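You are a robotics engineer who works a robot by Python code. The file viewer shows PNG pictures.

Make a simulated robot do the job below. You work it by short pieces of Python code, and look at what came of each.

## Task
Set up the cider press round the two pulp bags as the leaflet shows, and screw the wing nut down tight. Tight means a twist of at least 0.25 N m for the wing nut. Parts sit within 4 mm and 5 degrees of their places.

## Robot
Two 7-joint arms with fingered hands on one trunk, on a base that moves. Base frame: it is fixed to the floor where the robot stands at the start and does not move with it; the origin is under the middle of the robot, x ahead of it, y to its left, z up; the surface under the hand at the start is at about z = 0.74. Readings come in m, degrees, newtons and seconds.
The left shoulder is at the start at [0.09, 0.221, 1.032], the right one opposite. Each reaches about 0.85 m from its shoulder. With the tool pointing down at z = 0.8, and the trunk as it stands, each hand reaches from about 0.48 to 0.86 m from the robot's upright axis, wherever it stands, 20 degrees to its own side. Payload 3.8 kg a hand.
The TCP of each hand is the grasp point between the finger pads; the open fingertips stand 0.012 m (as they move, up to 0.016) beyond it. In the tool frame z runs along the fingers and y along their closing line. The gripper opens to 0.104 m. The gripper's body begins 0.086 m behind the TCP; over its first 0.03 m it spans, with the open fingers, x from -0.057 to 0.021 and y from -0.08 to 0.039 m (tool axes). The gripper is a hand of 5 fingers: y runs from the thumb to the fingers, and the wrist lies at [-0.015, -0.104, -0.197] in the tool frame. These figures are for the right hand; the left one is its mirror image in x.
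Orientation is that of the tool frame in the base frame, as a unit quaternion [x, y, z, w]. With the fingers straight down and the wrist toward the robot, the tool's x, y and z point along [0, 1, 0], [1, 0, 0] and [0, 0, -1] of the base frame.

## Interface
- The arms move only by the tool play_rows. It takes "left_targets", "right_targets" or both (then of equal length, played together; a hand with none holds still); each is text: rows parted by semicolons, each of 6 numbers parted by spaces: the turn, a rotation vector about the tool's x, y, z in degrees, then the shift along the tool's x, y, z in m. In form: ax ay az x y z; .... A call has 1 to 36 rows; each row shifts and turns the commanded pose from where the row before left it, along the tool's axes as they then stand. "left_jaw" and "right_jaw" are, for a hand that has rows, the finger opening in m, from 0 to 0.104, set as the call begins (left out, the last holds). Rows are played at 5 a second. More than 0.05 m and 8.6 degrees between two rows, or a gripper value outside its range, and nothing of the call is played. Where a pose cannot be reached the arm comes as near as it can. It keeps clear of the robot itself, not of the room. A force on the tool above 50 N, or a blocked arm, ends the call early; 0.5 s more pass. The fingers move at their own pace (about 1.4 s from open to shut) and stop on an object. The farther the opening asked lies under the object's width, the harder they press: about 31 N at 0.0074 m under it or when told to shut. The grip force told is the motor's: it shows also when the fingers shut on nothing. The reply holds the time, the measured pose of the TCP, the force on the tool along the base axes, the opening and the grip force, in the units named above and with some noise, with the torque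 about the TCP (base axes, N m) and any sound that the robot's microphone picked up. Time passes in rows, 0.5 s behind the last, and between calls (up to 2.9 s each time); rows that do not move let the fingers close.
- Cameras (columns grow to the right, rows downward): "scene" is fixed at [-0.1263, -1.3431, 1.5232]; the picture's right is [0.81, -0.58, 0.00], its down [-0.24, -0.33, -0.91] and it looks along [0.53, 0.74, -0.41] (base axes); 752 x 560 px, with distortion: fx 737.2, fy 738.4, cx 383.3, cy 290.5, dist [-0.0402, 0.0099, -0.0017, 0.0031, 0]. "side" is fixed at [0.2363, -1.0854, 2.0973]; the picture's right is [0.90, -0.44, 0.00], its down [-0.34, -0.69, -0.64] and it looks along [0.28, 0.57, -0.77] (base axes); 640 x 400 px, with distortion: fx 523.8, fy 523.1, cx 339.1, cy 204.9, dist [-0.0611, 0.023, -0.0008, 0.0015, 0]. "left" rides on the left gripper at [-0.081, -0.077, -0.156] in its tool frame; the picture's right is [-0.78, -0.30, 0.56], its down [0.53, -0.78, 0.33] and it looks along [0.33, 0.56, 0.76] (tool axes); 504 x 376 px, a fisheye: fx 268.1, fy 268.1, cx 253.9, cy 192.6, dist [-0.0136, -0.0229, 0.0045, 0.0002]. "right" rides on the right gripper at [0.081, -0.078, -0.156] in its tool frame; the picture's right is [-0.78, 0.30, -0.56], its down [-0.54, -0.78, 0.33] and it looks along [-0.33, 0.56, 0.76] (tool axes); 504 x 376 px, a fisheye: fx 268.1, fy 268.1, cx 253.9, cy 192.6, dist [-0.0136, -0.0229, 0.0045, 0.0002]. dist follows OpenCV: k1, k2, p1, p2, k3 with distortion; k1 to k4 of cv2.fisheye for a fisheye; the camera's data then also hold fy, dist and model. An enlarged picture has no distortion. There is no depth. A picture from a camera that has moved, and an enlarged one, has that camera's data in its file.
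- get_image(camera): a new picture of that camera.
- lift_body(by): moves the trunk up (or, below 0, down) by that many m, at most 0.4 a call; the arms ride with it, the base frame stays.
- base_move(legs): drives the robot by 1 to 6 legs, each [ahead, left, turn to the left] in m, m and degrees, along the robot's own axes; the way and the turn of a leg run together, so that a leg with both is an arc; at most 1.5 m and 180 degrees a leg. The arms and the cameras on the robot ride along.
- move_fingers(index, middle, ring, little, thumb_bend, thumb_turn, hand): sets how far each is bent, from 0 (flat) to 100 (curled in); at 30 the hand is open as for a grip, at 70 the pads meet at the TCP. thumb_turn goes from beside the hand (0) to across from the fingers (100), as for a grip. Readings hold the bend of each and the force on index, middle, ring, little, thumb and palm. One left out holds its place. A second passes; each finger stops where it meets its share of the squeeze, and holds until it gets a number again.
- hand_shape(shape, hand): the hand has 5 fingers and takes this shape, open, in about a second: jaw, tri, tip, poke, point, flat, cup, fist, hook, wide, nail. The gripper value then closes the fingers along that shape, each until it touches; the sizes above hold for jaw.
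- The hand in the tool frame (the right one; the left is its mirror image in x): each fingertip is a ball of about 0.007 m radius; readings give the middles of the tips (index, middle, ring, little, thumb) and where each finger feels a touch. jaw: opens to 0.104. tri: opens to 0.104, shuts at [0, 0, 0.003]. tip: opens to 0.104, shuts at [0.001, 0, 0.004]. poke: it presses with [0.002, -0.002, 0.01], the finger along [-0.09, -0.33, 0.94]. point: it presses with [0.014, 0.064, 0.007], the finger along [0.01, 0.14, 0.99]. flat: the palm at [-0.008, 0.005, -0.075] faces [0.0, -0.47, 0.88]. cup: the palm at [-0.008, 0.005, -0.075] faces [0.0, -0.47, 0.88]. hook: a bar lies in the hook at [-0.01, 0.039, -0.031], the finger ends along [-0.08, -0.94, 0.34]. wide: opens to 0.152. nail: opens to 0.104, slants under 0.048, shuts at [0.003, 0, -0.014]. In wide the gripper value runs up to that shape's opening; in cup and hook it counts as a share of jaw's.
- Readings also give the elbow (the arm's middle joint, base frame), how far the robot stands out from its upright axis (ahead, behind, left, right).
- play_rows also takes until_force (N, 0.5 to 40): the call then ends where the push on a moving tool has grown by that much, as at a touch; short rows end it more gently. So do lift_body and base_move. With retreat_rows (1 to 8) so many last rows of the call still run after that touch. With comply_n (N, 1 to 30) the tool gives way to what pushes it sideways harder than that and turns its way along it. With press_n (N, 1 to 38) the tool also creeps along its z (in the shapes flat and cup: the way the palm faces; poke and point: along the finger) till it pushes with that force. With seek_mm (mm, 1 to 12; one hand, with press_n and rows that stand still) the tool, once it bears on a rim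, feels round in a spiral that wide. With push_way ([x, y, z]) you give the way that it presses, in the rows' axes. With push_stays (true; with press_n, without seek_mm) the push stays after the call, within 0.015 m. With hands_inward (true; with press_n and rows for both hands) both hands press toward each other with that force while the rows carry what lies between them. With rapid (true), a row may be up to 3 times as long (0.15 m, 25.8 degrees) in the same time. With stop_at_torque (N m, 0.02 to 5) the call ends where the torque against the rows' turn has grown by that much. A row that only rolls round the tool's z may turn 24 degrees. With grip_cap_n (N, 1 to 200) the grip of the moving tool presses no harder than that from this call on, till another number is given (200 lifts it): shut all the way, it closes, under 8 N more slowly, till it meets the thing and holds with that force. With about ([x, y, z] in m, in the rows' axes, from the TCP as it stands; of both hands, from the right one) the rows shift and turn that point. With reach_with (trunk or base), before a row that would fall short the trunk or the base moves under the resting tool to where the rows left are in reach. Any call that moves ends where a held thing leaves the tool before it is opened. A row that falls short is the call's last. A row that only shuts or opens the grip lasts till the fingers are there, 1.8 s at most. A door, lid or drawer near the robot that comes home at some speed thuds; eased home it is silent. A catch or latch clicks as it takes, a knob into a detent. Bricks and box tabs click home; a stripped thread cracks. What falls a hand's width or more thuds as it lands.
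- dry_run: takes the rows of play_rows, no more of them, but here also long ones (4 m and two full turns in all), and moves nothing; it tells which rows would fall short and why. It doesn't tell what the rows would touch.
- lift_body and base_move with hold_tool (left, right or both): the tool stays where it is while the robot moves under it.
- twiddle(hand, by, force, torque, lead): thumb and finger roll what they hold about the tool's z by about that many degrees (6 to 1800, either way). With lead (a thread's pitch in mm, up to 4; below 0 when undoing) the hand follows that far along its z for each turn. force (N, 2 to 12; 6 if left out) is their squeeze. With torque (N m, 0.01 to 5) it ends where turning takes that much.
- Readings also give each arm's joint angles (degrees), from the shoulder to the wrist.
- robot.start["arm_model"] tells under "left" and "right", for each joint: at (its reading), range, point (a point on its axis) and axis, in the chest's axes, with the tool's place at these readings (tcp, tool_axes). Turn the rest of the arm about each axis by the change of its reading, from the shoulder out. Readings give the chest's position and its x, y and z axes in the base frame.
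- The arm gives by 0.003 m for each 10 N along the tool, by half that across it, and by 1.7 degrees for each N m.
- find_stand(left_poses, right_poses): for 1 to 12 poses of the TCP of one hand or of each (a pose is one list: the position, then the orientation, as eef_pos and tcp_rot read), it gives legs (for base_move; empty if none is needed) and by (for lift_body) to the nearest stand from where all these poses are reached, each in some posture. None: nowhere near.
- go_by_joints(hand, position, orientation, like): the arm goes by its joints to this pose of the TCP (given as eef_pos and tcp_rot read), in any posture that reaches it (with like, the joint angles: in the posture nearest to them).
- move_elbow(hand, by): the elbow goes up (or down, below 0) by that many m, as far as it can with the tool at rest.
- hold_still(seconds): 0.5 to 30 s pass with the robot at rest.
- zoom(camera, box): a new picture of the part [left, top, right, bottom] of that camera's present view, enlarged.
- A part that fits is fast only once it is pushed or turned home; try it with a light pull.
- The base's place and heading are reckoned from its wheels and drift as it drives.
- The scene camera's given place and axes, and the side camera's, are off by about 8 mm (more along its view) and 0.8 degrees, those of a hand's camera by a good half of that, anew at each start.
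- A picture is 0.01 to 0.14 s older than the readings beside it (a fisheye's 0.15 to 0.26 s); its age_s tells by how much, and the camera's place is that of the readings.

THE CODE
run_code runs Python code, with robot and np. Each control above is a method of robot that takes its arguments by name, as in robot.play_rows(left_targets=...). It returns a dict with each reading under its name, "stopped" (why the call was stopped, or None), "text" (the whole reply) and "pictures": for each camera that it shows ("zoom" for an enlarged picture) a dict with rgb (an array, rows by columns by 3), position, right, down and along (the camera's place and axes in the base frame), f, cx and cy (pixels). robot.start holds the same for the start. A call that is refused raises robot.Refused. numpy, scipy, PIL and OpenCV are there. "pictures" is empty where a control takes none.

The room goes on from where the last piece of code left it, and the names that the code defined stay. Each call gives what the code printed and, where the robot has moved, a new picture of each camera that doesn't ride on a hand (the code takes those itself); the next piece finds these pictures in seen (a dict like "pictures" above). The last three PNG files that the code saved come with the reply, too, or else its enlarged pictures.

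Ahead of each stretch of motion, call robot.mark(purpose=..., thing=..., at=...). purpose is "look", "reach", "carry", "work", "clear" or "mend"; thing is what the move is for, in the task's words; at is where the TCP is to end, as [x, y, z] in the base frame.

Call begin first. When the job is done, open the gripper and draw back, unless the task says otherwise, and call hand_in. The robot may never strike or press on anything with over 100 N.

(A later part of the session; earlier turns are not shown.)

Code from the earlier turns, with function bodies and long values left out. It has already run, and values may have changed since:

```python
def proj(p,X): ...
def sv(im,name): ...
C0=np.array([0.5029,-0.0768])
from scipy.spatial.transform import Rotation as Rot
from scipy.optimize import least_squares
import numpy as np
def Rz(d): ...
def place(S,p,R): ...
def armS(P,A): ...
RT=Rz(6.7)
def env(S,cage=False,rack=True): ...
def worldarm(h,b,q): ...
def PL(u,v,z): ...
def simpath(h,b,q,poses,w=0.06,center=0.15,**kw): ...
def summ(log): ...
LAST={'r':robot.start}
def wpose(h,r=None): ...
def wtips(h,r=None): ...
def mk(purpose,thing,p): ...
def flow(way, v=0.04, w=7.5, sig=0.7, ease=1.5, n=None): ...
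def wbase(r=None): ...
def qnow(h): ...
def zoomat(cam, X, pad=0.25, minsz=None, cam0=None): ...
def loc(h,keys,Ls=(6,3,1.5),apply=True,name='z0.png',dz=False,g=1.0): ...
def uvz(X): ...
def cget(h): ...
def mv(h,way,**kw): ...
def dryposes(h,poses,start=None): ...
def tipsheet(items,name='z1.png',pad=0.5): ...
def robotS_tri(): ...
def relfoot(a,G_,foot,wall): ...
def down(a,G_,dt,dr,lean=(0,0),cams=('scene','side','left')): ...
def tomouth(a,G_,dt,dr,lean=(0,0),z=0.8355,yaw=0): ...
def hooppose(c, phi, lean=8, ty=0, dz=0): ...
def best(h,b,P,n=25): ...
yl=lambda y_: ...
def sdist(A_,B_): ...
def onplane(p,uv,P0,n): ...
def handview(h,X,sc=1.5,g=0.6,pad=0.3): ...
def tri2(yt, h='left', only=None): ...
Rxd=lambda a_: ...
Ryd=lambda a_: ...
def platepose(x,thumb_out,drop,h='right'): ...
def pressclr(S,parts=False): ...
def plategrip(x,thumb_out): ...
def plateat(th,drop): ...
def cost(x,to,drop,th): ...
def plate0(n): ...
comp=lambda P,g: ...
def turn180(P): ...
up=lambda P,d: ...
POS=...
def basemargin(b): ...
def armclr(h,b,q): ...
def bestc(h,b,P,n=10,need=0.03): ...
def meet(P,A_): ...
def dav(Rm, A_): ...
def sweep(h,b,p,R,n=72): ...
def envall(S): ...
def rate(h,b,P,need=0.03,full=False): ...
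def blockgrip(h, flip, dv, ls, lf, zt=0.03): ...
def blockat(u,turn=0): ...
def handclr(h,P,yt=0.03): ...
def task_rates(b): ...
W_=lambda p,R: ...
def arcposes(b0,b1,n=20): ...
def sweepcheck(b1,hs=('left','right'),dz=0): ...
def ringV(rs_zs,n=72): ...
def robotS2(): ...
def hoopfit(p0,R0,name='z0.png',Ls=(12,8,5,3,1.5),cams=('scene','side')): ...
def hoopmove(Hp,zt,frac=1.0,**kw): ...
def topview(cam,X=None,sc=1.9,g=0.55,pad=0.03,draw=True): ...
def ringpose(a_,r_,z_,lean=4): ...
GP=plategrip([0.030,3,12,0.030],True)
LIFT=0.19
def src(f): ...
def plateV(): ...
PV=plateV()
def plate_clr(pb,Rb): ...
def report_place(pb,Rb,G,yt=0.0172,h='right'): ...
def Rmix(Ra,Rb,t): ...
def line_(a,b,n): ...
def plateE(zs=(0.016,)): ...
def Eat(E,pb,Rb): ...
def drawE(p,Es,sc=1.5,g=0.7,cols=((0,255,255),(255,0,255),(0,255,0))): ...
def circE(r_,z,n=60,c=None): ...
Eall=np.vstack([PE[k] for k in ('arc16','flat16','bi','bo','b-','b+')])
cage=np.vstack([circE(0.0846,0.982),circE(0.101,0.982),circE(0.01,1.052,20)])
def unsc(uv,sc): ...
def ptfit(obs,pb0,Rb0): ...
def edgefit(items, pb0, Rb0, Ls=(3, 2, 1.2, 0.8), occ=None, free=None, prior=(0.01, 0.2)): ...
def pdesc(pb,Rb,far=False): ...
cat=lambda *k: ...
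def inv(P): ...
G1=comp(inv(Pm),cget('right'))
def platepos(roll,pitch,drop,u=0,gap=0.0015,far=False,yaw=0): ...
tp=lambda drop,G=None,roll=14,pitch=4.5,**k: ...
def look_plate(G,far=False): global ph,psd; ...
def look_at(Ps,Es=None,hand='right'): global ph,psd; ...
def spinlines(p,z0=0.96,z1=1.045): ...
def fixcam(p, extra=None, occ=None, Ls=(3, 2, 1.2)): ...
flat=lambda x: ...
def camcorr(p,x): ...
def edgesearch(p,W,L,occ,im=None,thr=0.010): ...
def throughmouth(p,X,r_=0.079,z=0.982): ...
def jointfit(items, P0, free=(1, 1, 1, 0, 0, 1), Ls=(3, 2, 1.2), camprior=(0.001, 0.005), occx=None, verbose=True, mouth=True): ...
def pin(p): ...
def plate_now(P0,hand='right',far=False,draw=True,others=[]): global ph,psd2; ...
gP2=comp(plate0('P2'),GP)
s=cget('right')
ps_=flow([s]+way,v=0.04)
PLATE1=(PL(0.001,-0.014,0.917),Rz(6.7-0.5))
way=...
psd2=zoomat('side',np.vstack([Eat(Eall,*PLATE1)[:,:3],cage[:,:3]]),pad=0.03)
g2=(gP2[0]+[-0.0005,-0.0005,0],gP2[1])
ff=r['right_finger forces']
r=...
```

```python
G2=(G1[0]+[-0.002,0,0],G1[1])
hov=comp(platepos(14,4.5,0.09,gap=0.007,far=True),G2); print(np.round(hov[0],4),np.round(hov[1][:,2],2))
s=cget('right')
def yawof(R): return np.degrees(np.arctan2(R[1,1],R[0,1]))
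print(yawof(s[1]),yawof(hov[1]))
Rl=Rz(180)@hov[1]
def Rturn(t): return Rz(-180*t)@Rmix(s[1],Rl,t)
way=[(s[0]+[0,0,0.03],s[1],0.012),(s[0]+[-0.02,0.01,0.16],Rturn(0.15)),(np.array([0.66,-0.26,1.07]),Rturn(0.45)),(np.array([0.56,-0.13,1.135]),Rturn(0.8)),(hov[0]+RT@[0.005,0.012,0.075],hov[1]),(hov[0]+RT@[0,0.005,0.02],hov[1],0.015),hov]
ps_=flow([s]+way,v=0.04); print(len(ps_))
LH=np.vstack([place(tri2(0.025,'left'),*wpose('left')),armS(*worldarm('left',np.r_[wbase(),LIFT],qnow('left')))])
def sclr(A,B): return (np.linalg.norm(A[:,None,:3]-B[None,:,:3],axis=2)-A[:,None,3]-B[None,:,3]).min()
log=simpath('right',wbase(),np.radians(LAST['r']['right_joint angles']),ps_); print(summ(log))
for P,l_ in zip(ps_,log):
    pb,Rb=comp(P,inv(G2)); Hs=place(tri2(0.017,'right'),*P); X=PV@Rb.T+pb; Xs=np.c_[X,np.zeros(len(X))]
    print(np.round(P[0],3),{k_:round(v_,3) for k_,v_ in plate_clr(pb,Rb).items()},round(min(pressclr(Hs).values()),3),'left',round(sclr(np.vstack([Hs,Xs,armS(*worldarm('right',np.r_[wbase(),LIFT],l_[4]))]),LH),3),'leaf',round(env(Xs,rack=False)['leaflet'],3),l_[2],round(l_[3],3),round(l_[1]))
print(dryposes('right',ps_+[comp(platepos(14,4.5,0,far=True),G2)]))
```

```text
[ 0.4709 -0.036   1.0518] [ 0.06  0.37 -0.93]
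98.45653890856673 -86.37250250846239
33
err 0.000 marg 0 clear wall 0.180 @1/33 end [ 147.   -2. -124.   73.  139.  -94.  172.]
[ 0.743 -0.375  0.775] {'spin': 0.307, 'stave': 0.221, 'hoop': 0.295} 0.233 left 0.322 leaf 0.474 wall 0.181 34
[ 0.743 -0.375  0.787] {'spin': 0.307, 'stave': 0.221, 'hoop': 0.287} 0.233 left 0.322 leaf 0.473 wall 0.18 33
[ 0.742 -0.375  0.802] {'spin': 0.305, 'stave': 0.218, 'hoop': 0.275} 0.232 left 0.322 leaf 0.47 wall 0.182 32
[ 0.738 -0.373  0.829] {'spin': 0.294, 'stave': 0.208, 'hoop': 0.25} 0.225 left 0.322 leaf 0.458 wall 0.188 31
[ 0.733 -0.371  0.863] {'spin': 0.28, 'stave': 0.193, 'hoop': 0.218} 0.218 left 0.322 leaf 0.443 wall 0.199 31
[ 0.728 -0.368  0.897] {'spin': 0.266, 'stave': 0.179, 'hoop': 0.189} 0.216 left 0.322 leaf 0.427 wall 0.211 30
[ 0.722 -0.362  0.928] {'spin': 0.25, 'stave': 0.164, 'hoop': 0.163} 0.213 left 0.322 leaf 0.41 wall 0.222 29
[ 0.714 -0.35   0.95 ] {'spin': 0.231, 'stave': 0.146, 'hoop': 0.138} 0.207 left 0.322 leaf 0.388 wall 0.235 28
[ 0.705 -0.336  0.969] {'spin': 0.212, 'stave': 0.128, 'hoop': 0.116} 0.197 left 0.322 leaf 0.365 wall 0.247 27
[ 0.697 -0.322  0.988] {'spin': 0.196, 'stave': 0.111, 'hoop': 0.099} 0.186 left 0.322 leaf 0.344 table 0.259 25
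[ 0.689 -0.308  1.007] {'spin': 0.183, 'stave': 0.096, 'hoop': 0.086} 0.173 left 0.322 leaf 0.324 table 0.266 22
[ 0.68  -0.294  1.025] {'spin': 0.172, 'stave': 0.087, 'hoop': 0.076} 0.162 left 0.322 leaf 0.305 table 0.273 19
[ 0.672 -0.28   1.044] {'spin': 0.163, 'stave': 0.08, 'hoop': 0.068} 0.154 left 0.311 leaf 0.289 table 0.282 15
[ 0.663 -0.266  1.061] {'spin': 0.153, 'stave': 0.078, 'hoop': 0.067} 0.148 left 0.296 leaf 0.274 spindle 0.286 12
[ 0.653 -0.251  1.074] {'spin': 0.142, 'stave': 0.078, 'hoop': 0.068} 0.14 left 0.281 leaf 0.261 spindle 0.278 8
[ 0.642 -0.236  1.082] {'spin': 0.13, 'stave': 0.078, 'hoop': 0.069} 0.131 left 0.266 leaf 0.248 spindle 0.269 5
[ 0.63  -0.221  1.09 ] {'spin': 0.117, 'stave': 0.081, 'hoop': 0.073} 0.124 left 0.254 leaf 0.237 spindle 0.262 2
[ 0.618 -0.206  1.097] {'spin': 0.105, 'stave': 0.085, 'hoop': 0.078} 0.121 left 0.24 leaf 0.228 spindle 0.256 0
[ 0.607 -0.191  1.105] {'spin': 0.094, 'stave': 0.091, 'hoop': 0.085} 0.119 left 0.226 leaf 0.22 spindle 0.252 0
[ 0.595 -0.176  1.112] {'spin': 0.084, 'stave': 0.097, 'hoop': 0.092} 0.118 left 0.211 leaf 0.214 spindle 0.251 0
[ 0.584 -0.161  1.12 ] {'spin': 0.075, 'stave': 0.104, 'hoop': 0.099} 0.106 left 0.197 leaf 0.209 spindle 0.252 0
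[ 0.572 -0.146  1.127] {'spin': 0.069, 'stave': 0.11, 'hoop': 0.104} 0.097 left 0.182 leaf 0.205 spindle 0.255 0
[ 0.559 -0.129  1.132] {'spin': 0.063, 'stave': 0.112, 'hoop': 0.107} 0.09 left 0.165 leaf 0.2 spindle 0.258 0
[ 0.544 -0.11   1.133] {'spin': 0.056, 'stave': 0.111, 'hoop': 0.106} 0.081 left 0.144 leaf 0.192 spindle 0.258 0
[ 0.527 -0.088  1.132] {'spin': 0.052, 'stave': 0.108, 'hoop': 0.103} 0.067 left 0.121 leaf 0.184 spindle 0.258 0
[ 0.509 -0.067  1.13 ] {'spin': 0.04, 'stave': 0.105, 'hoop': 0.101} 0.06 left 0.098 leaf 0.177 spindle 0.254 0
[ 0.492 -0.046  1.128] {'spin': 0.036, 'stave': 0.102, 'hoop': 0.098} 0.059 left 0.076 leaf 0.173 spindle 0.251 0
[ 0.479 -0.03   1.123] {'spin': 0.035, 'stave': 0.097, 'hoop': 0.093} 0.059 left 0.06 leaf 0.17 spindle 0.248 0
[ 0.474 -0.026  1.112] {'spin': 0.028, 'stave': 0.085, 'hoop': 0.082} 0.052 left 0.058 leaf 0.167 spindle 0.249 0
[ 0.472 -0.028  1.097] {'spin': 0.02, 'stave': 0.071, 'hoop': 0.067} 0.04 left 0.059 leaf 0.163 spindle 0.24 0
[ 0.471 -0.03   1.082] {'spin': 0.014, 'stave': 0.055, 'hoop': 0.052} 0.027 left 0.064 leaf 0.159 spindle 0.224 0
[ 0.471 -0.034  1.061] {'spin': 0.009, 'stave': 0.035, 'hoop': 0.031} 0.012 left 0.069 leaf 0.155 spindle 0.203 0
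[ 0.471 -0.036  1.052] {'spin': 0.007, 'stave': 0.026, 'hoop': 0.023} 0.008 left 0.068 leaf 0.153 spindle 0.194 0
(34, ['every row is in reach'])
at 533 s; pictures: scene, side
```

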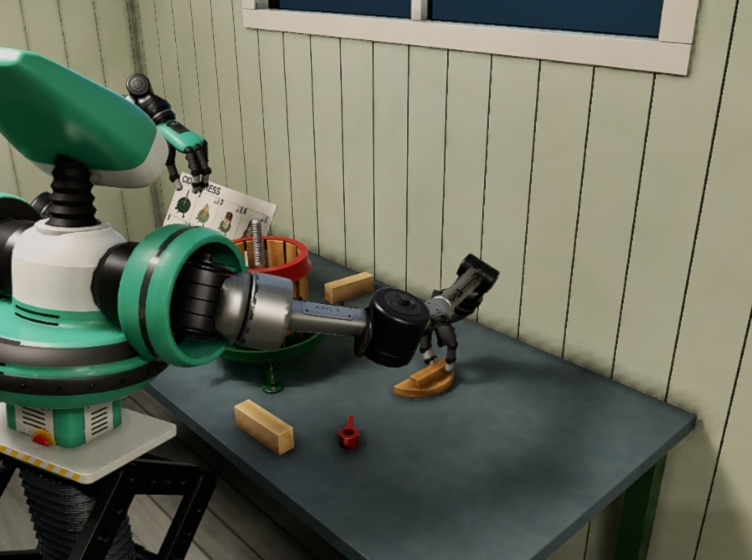

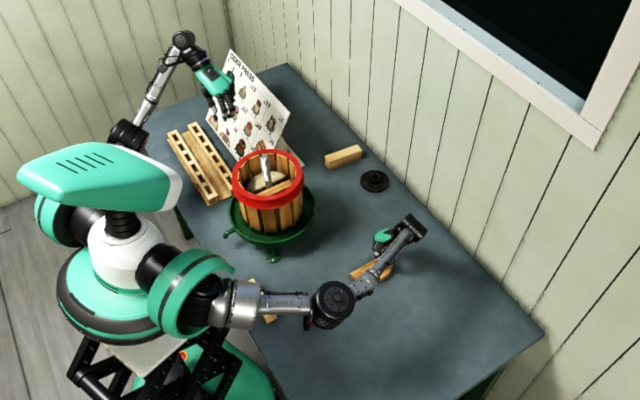

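```python
way=[(s[0]+[0,0,0.03],s[1],0.012),(s[0]+[-0.02,0.01,0.16],Rturn(0.15)),(np.array([0.66,-0.26,1.06]),Rturn(0.45)),(np.array([0.56,-0.13,1.125]),Rturn(0.8)),(hov[0]+RT@[0.005,0.008,0.062],hov[1]),(hov[0]+RT@[0,0.004,0.02],hov[1],0.015),hov]
ps_=flow([s]+way,v=0.04); print(len(ps_),[round(min(plate_clr(*comp(P,inv(G2))).values()),3) for P in ps_[15:]]); d=dryposes('right',ps_); print(d); assert 'every row' in d[1][0]
mk('carry','half plate',hov[0])
r=mv('right',way,fk=dict(v=0.04))
pb,Rb=comp(cget('right'),inv(G2)); print(pdesc(pb,Rb)); X=Eat(Eall,pb,Rb)
ph=zoomat('right',np.vstack([X[:,:3],cage[:,:3]]),pad=0.02); psd=zoomat('side',np.vstack([X[:,:3],cage[:,:3]]),pad=0.05); psc=zoomat('scene',X[:,:3],pad=0.15)
sv(drawE(ph,[Eat(Eall,*comp(wpose('right'),inv(G2))),cage],sc=2.2),'z0.png'); sv(drawE(psd,[X,cage],sc=2.4),'z1.png'); sv(drawE(psc,[X,cage],sc=1.6),'z2.png')
```

```text
33 [0.06, 0.062, 0.066, 0.071, 0.078, 0.076, 0.067, 0.06, 0.052, 0.044, 0.041, 0.027, 0.023, 0.021, 0.017, 0.012, 0.009, 0.007]
(33, ['every row is in reach'])
right t=540.2 stop: None p [ 0.4701 -0.0352  1.0504] yaw -86.4 z [ 0.053  0.367 -0.929] F [-0.2, 0.5, -1.4] M [0.01, 0.05, -0.01] w 0.0178 g 19.7 [9.1, 8.2, 0.0, 0.1, 17.1, 0.0] q [146.4, -1.6, -122.5, 73.6, 137.8, -94.9, 172.8] 
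   >> right_touch: [[0.0085, 0.0103, 0.0044], [-0.0091, 0.0099, 0.0042], -, -, [-0.0002, -0.0145, 0.0023]]
   >> right joints allow a turn about the tool's z of: [10.0, -170.0]
   >> stops so far: 2
uvz [  -0.6   20.9 1010.2] yaw -0.00 pitch(+x end up) 4.50 round side up 13.96
at 540 s; pictures: scene, side, z0.png, z1.png, z2.png
```

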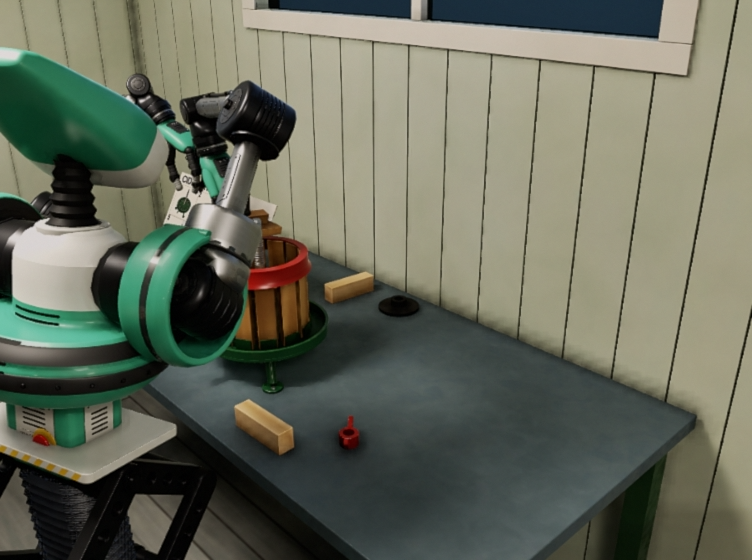

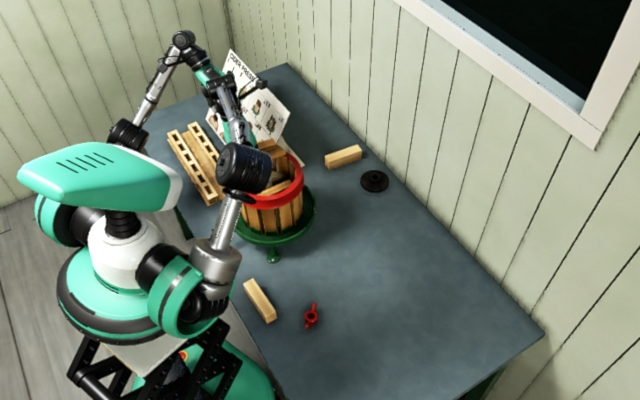

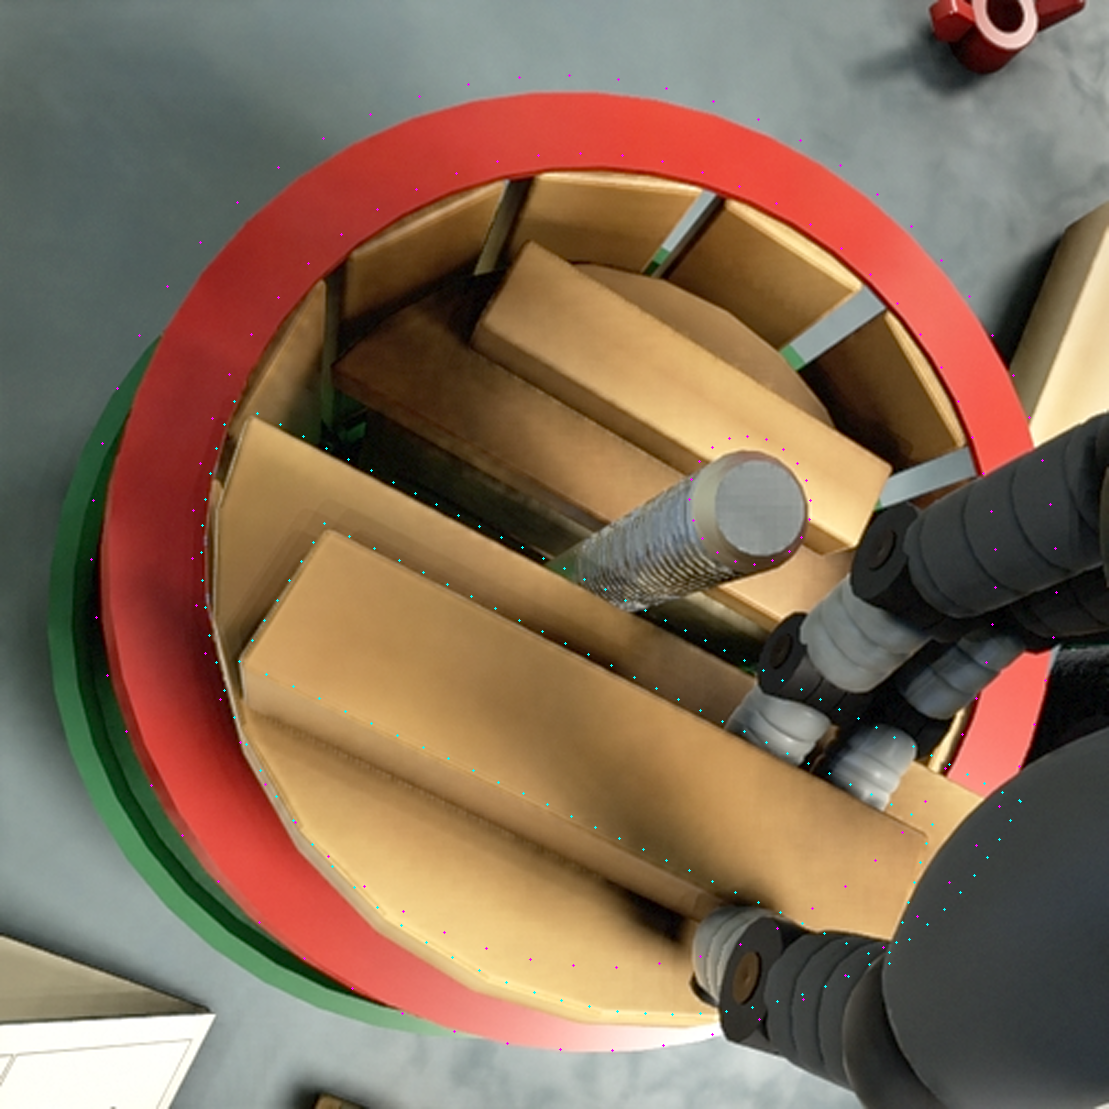

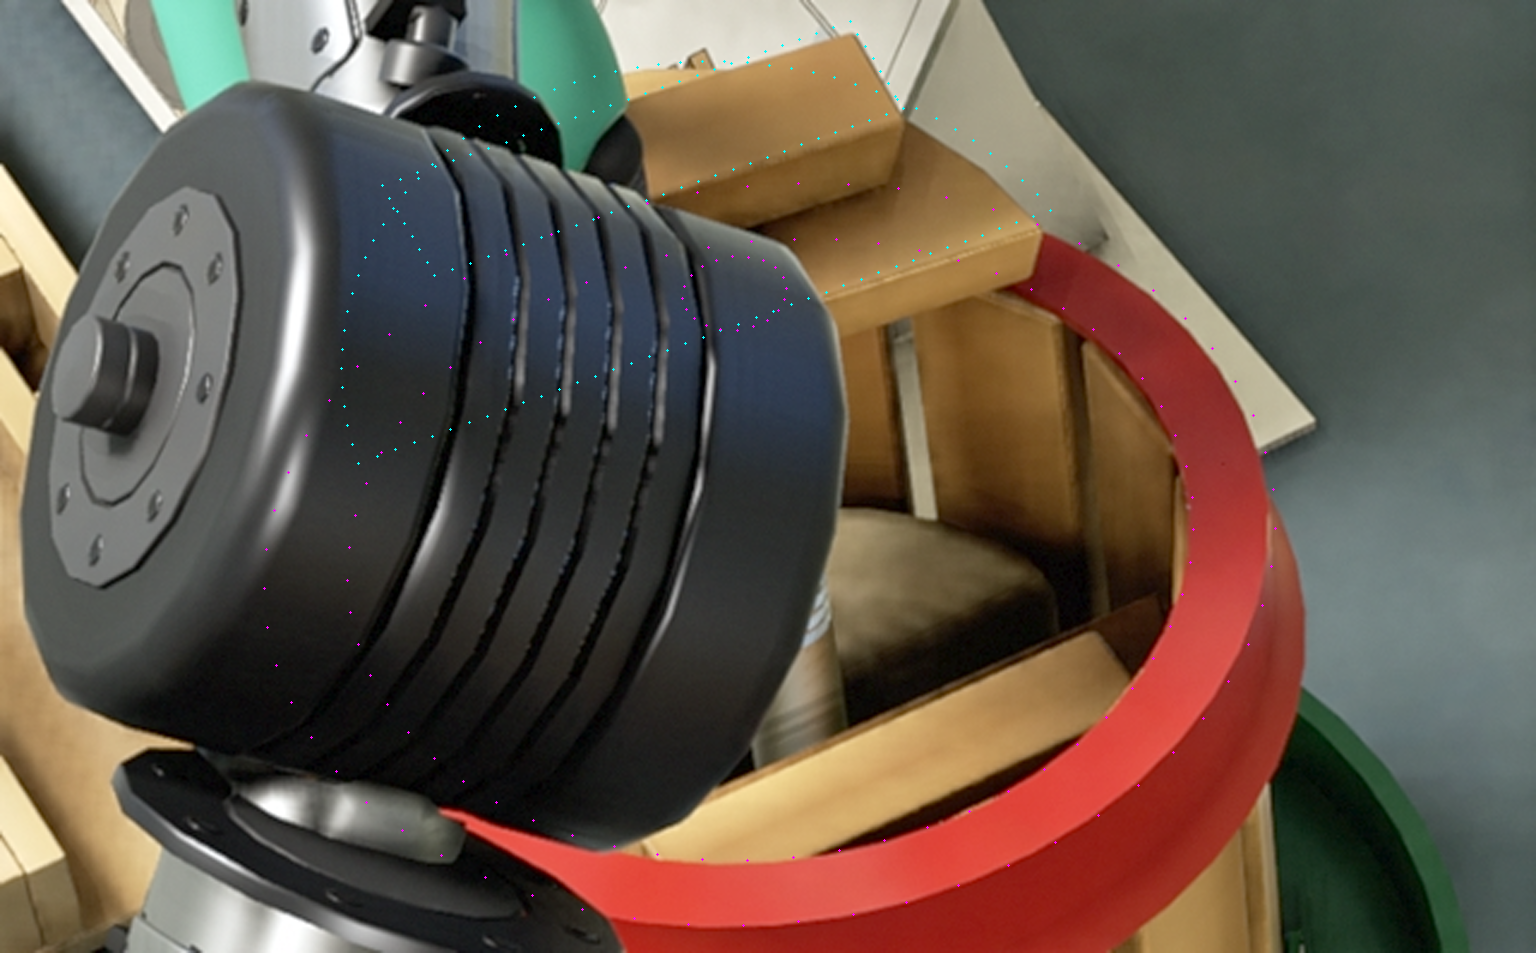

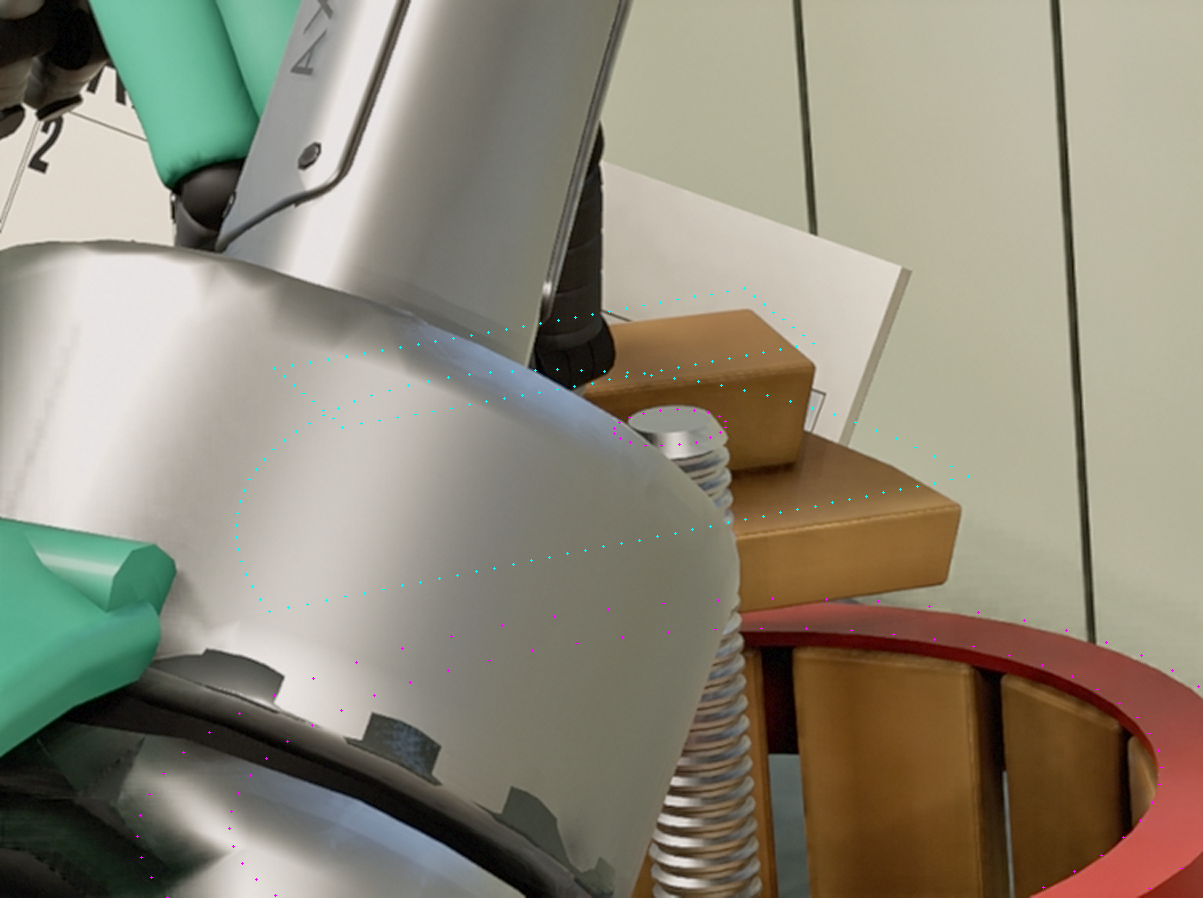

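```python
def pincam(p,extra=None,occx=None,Ls=(4,3,2,1.2),camprior=(0.001,0.005)):
    Wc=pin(p) if extra is None else np.vstack([pin(p),extra]); RS=robotS2() if occx is None else np.vstack([robotS2(),occx]); x=np.zeros(6)
    for L in Ls:
        ok,q,n,k,w=edgesearch(camcorr(p,x),Wc,L,RS)
        s_=least_squares(lambda x: np.r_[np.sum((proj(camcorr(p,x),Wc[ok,:3])-q[ok])*n[ok],1)/k*w[ok]*0.5,x/np.repeat(camprior,3)],x,x_scale=[1e-3]*3+[1e-2]*3,loss='soft_l1',f_scale=0.4); x=s_.x
    print('pin',ok.sum(),np.round(np.r_[x[:3]*1e3,np.degrees(x[3:])],2),'med %.2f'%np.median(np.abs(s_.fun))); return camcorr(p,x)
def plateocc(P): 
    g_=np.array([[x_,y_,0.008] for x_ in np.arange(-0.072,0.073,0.008) for y_ in np.arange(-0.004,-0.066,-0.008) if np.hypot(x_,y_-0.012)<0.074]+[[x_,y_,0.029] for x_ in np.arange(-0.046,0.047,0.008) for y_ in (-0.026,-0.038)])
    return np.c_[g_@P[1].T+P[0],np.full(len(g_),0.009)]
phc=pincam(ph,occx=plateocc((pb,Rb)))
oh=[(phc,(-0.076,0,0.016),unsc((252,415),2.2)),(phc,(-0.051,-0.0205,0.038),unsc((328,529),2.2)),(phc,(-0.051,-0.0435,0.038),unsc((240,659),2.2)),(phc,(0.051,-0.0205,0.038),unsc((928,835),2.2))]
of=[(psd,(-0.076,0,0.016),unsc((1042,232),2.4)),(psd,(-0.076,0,0),unsc((1031,278),2.4)),(psd,(-0.051,-0.0205,0.038),unsc((903,119),2.4)),(psd,(-0.051,-0.0435,0.038),unsc((853,33),2.4)),(psd,(-0.051,-0.0205,0.016),unsc((893,181),2.4)),
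(psc,(-0.076,0,0.016),unsc((961,507),1.6)),(psc,(-0.076,0,0),unsc((946,583),1.6)),(psc,(-0.051,-0.0205,0.038),unsc((815,367),1.6)),(psc,(-0.051,-0.0435,0.038),unsc((750,309),1.6)),(psc,(-0.051,-0.0205,0.016),unsc((798,461),1.6))]
for nm,o in (('hand',oh),('fixed',of),('all',oh+of)):
    Pm,rs=ptfit(o,pb,Rb); print(nm,pdesc(*Pm),rs.tolist())
sv(drawE(phc,[Eat(Eall,*Pm),pin(ph),Eat(Eall,*PLATE1)],sc=2.4),'z0.png')
print([np.round(uvz(t)*1e3,1) for t in wtips('right')[[0,1,4]]], np.round((phc['position']-ph['position'])@RT*1e3,1))
```

```text
pin 91 [ 0.29  0.01  4.34 -0.06 -0.41  0.02] med 0.21
hand uvz [  -2.4   22.7 1010.6] yaw -1.01 pitch(+x end up) 7.71 round side up 14.24 [[0.0, 0.0], [-0.0, -0.1], [0.0, 0.1], [-0.0, 0.0]]
fixed uvz [  -2.4   24.2 1008.8] yaw -2.08 pitch(+x end up) 7.81 round side up 13.96 [[0.4, -0.1], [0.2, -0.1], [0.4, 0.2], [0.8, -0.4], [-0.6, 0.7], [0.1, -0.1], [-0.1, -0.5], [-0.2, -0.5], [-0.0, -0.3], [-0.9, 1.1]]
all uvz [  -2.7   22.4 1009.8] yaw -1.00 pitch(+x end up) 8.31 round side up 13.87 [[0.5, 0.4], [-0.1, 0.0], [0.0, 0.1], [-0.4, -0.2], [0.5, -0.1], [0.1, -0.0], [0.6, 0.3], [0.6, -0.1], [-0.7, 0.9], [0.2, -0.3], [-0.1, -0.6], [0.0, -0.8], [-0.1, -0.5], [-0.9, 0.9]]
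[array([ -19. ,   32.7, 1042.3]), array([ -35.8,   33.5, 1042.1]), array([ -27.2,   64.2, 1054.7])] [ 0.3 -0.   4.3]
at 540 s; pictures: z0.png
```

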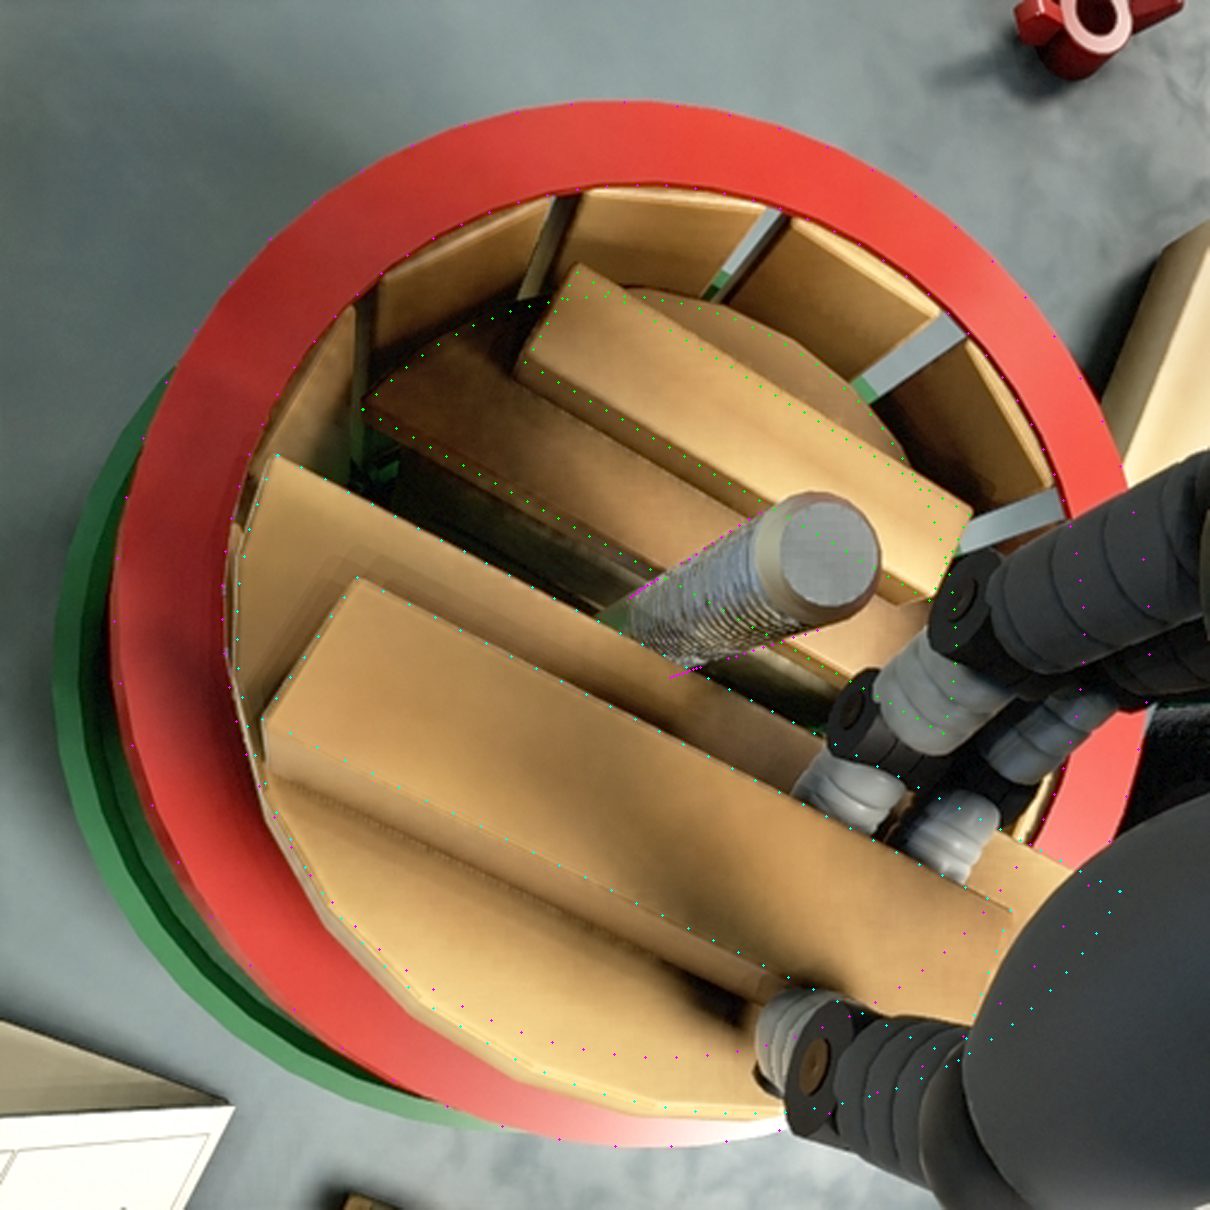

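```python
Pm=(PL(-0.0026,0.0226,1.0098),Pm[1]); G2=comp(inv(Pm),cget('right')); print(G2[0],G1[0],np.degrees(Rot.from_matrix(G2[1]@GP[1].T).as_rotvec()))
def about_axis(P,deg): 
    c=np.r_[C0,0]; return (c+Rz(deg)@(P[0]-c),Rz(deg)@P[1])
for roll in (12,14):
    for pitch in (3,4.5,6):
        print(roll,pitch,report_place(*platepos(roll,pitch,-0.002,far=True),G2,0.0215), report_place(*platepos(roll,pitch,0.04,far=True),G2,0.016))
```

```text
[ 0.0306 -0.0298  0.0317] [ 0.0316 -0.0322  0.0326] [ 4.3549 10.3083 -1.2643]
12 3 ({'spin': 1.5, 'stave': 2.3, 'hoop': 10.9}, {'index': ('spin', 4.3), 'ring': ('stave', 6.9), 'little': ('hoop', -2.2), 'thumb': ('stave', 0.2)}) ({'spin': 1.5, 'stave': 2.3, 'hoop': 6.1}, {'index': ('spin', 5.5)})
12 4.5 ({'spin': 1.5, 'stave': 2.2, 'hoop': 10.2}, {'index': ('spin', 3.5), 'ring': ('stave', 9.5), 'little': ('hoop', 2.0), 'thumb': ('stave', 1.7), 'palm': ('spin', 10.6)}) ({'spin': 1.5, 'stave': 2.2, 'hoop': 6.1}, {'index': ('spin', 4.4)})
12 6 ({'spin': 1.5, 'stave': 2.2, 'hoop': 9.7}, {'index': ('spin', 2.5), 'little': ('hoop', 6.1), 'thumb': ('stave', 3.3), 'palm': ('spin', 7.5)}) ({'spin': 1.5, 'stave': 2.2, 'hoop': 6.1}, {'index': ('spin', 3.2)})
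14 3 ({'spin': 1.5, 'stave': 2.1, 'hoop': 10.6}, {'index': ('spin', 4.1), 'ring': ('stave', 6.9), 'little': ('hoop', -2.0), 'thumb': ('stave', 2.1)}) ({'spin': 1.5, 'stave': 2.1, 'hoop': 6.0}, {'index': ('spin', 5.2)})
14 4.5 ({'spin': 1.5, 'stave': 2.1, 'hoop': 10.1}, {'index': ('spin', 3.2), 'ring': ('stave', 9.5), 'little': ('hoop', 2.2), 'thumb': ('stave', 3.8), 'palm': ('spin', 11.1)}) ({'spin': 1.5, 'stave': 2.1, 'hoop': 5.9}, {'index': ('spin', 4.2)})
14 6 ({'spin': 1.5, 'stave': 2.0, 'hoop': 9.6}, {'index': ('spin', 2.3), 'little': ('hoop', 6.3), 'thumb': ('stave', 5.0), 'palm': ('spin', 7.9)}) ({'spin': 1.5, 'stave': 2.0, 'hoop': 5.9}, {'index': ('spin', 3.0)})
at 540 s; pictures: none, as the robot has not moved
```

```python
tp2=lambda drop,gap=0.0015,u=0.0008: comp(about_axis(platepos(14,5.5,drop,u=u,gap=gap,far=True),-2.5),G2)
mk('carry','half plate',tp2(0)[0])
T=tp2(0.069,gap=0.002); print(dryposes('right',[T,tp2(-0.004)]))
r=mv('right',[tp2(0.078,gap=0.002),T],fk=dict(v=0.005,w=2))
pb,Rb=comp(cget('right'),inv(G2)); print(pdesc(pb,Rb)); X=Eat(Eall,pb,Rb)
ph=zoomat('right',np.vstack([X[:,:3],cage[:,:3]]),pad=0.02); psd=zoomat('side',np.vstack([X[:,:3],cage[:,:3]]),pad=0.05); psc=zoomat('scene',X[:,:3],pad=0.15)
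phc=pincam(ph,occx=plateocc((pb,Rb)))
sv(drawE(phc,[X,pin(ph),Eat(Eall,*PLATE1)],sc=2.4),'z0.png'); sv(drawE(psd,[X,cage],sc=2.4),'z1.png'); sv(drawE(psc,[X,cage],sc=1.6),'z2.png')
```

```text
(2, ['every row is in reach'])
right t=541.8 stop: None p [ 0.4709 -0.0413  1.0305] yaw -86.9 z [ 0.113  0.37  -0.922] F [-1.3, 0.1, -0.8] M [-0.06, 0.07, -0.02] w 0.0174 g 19.7 [10.0, 8.4, 0.0, 0.0, 18.1, 0.0] q [151.7, -4.9, -130.5, 78.7, 143.5, -86.9, 172.8] 
   >> right_touch: [[0.0086, 0.0105, 0.0038], [-0.0098, 0.0104, 0.0039], -, -, [-0.0004, -0.0142, 0.002]]
   >> right joints allow a turn about the tool's z of: [10.0, -360.0]
   >> stops so far: 2
uvz [ -0.9  15.9 990.3] yaw -2.50 pitch(+x end up) 5.50 round side up 13.93
pin 98 [ 0.97 -0.18  3.76 -0.15 -0.33  0.04] med 0.19
at 542 s; pictures: scene, side, z0.png, z1.png, z2.png
```

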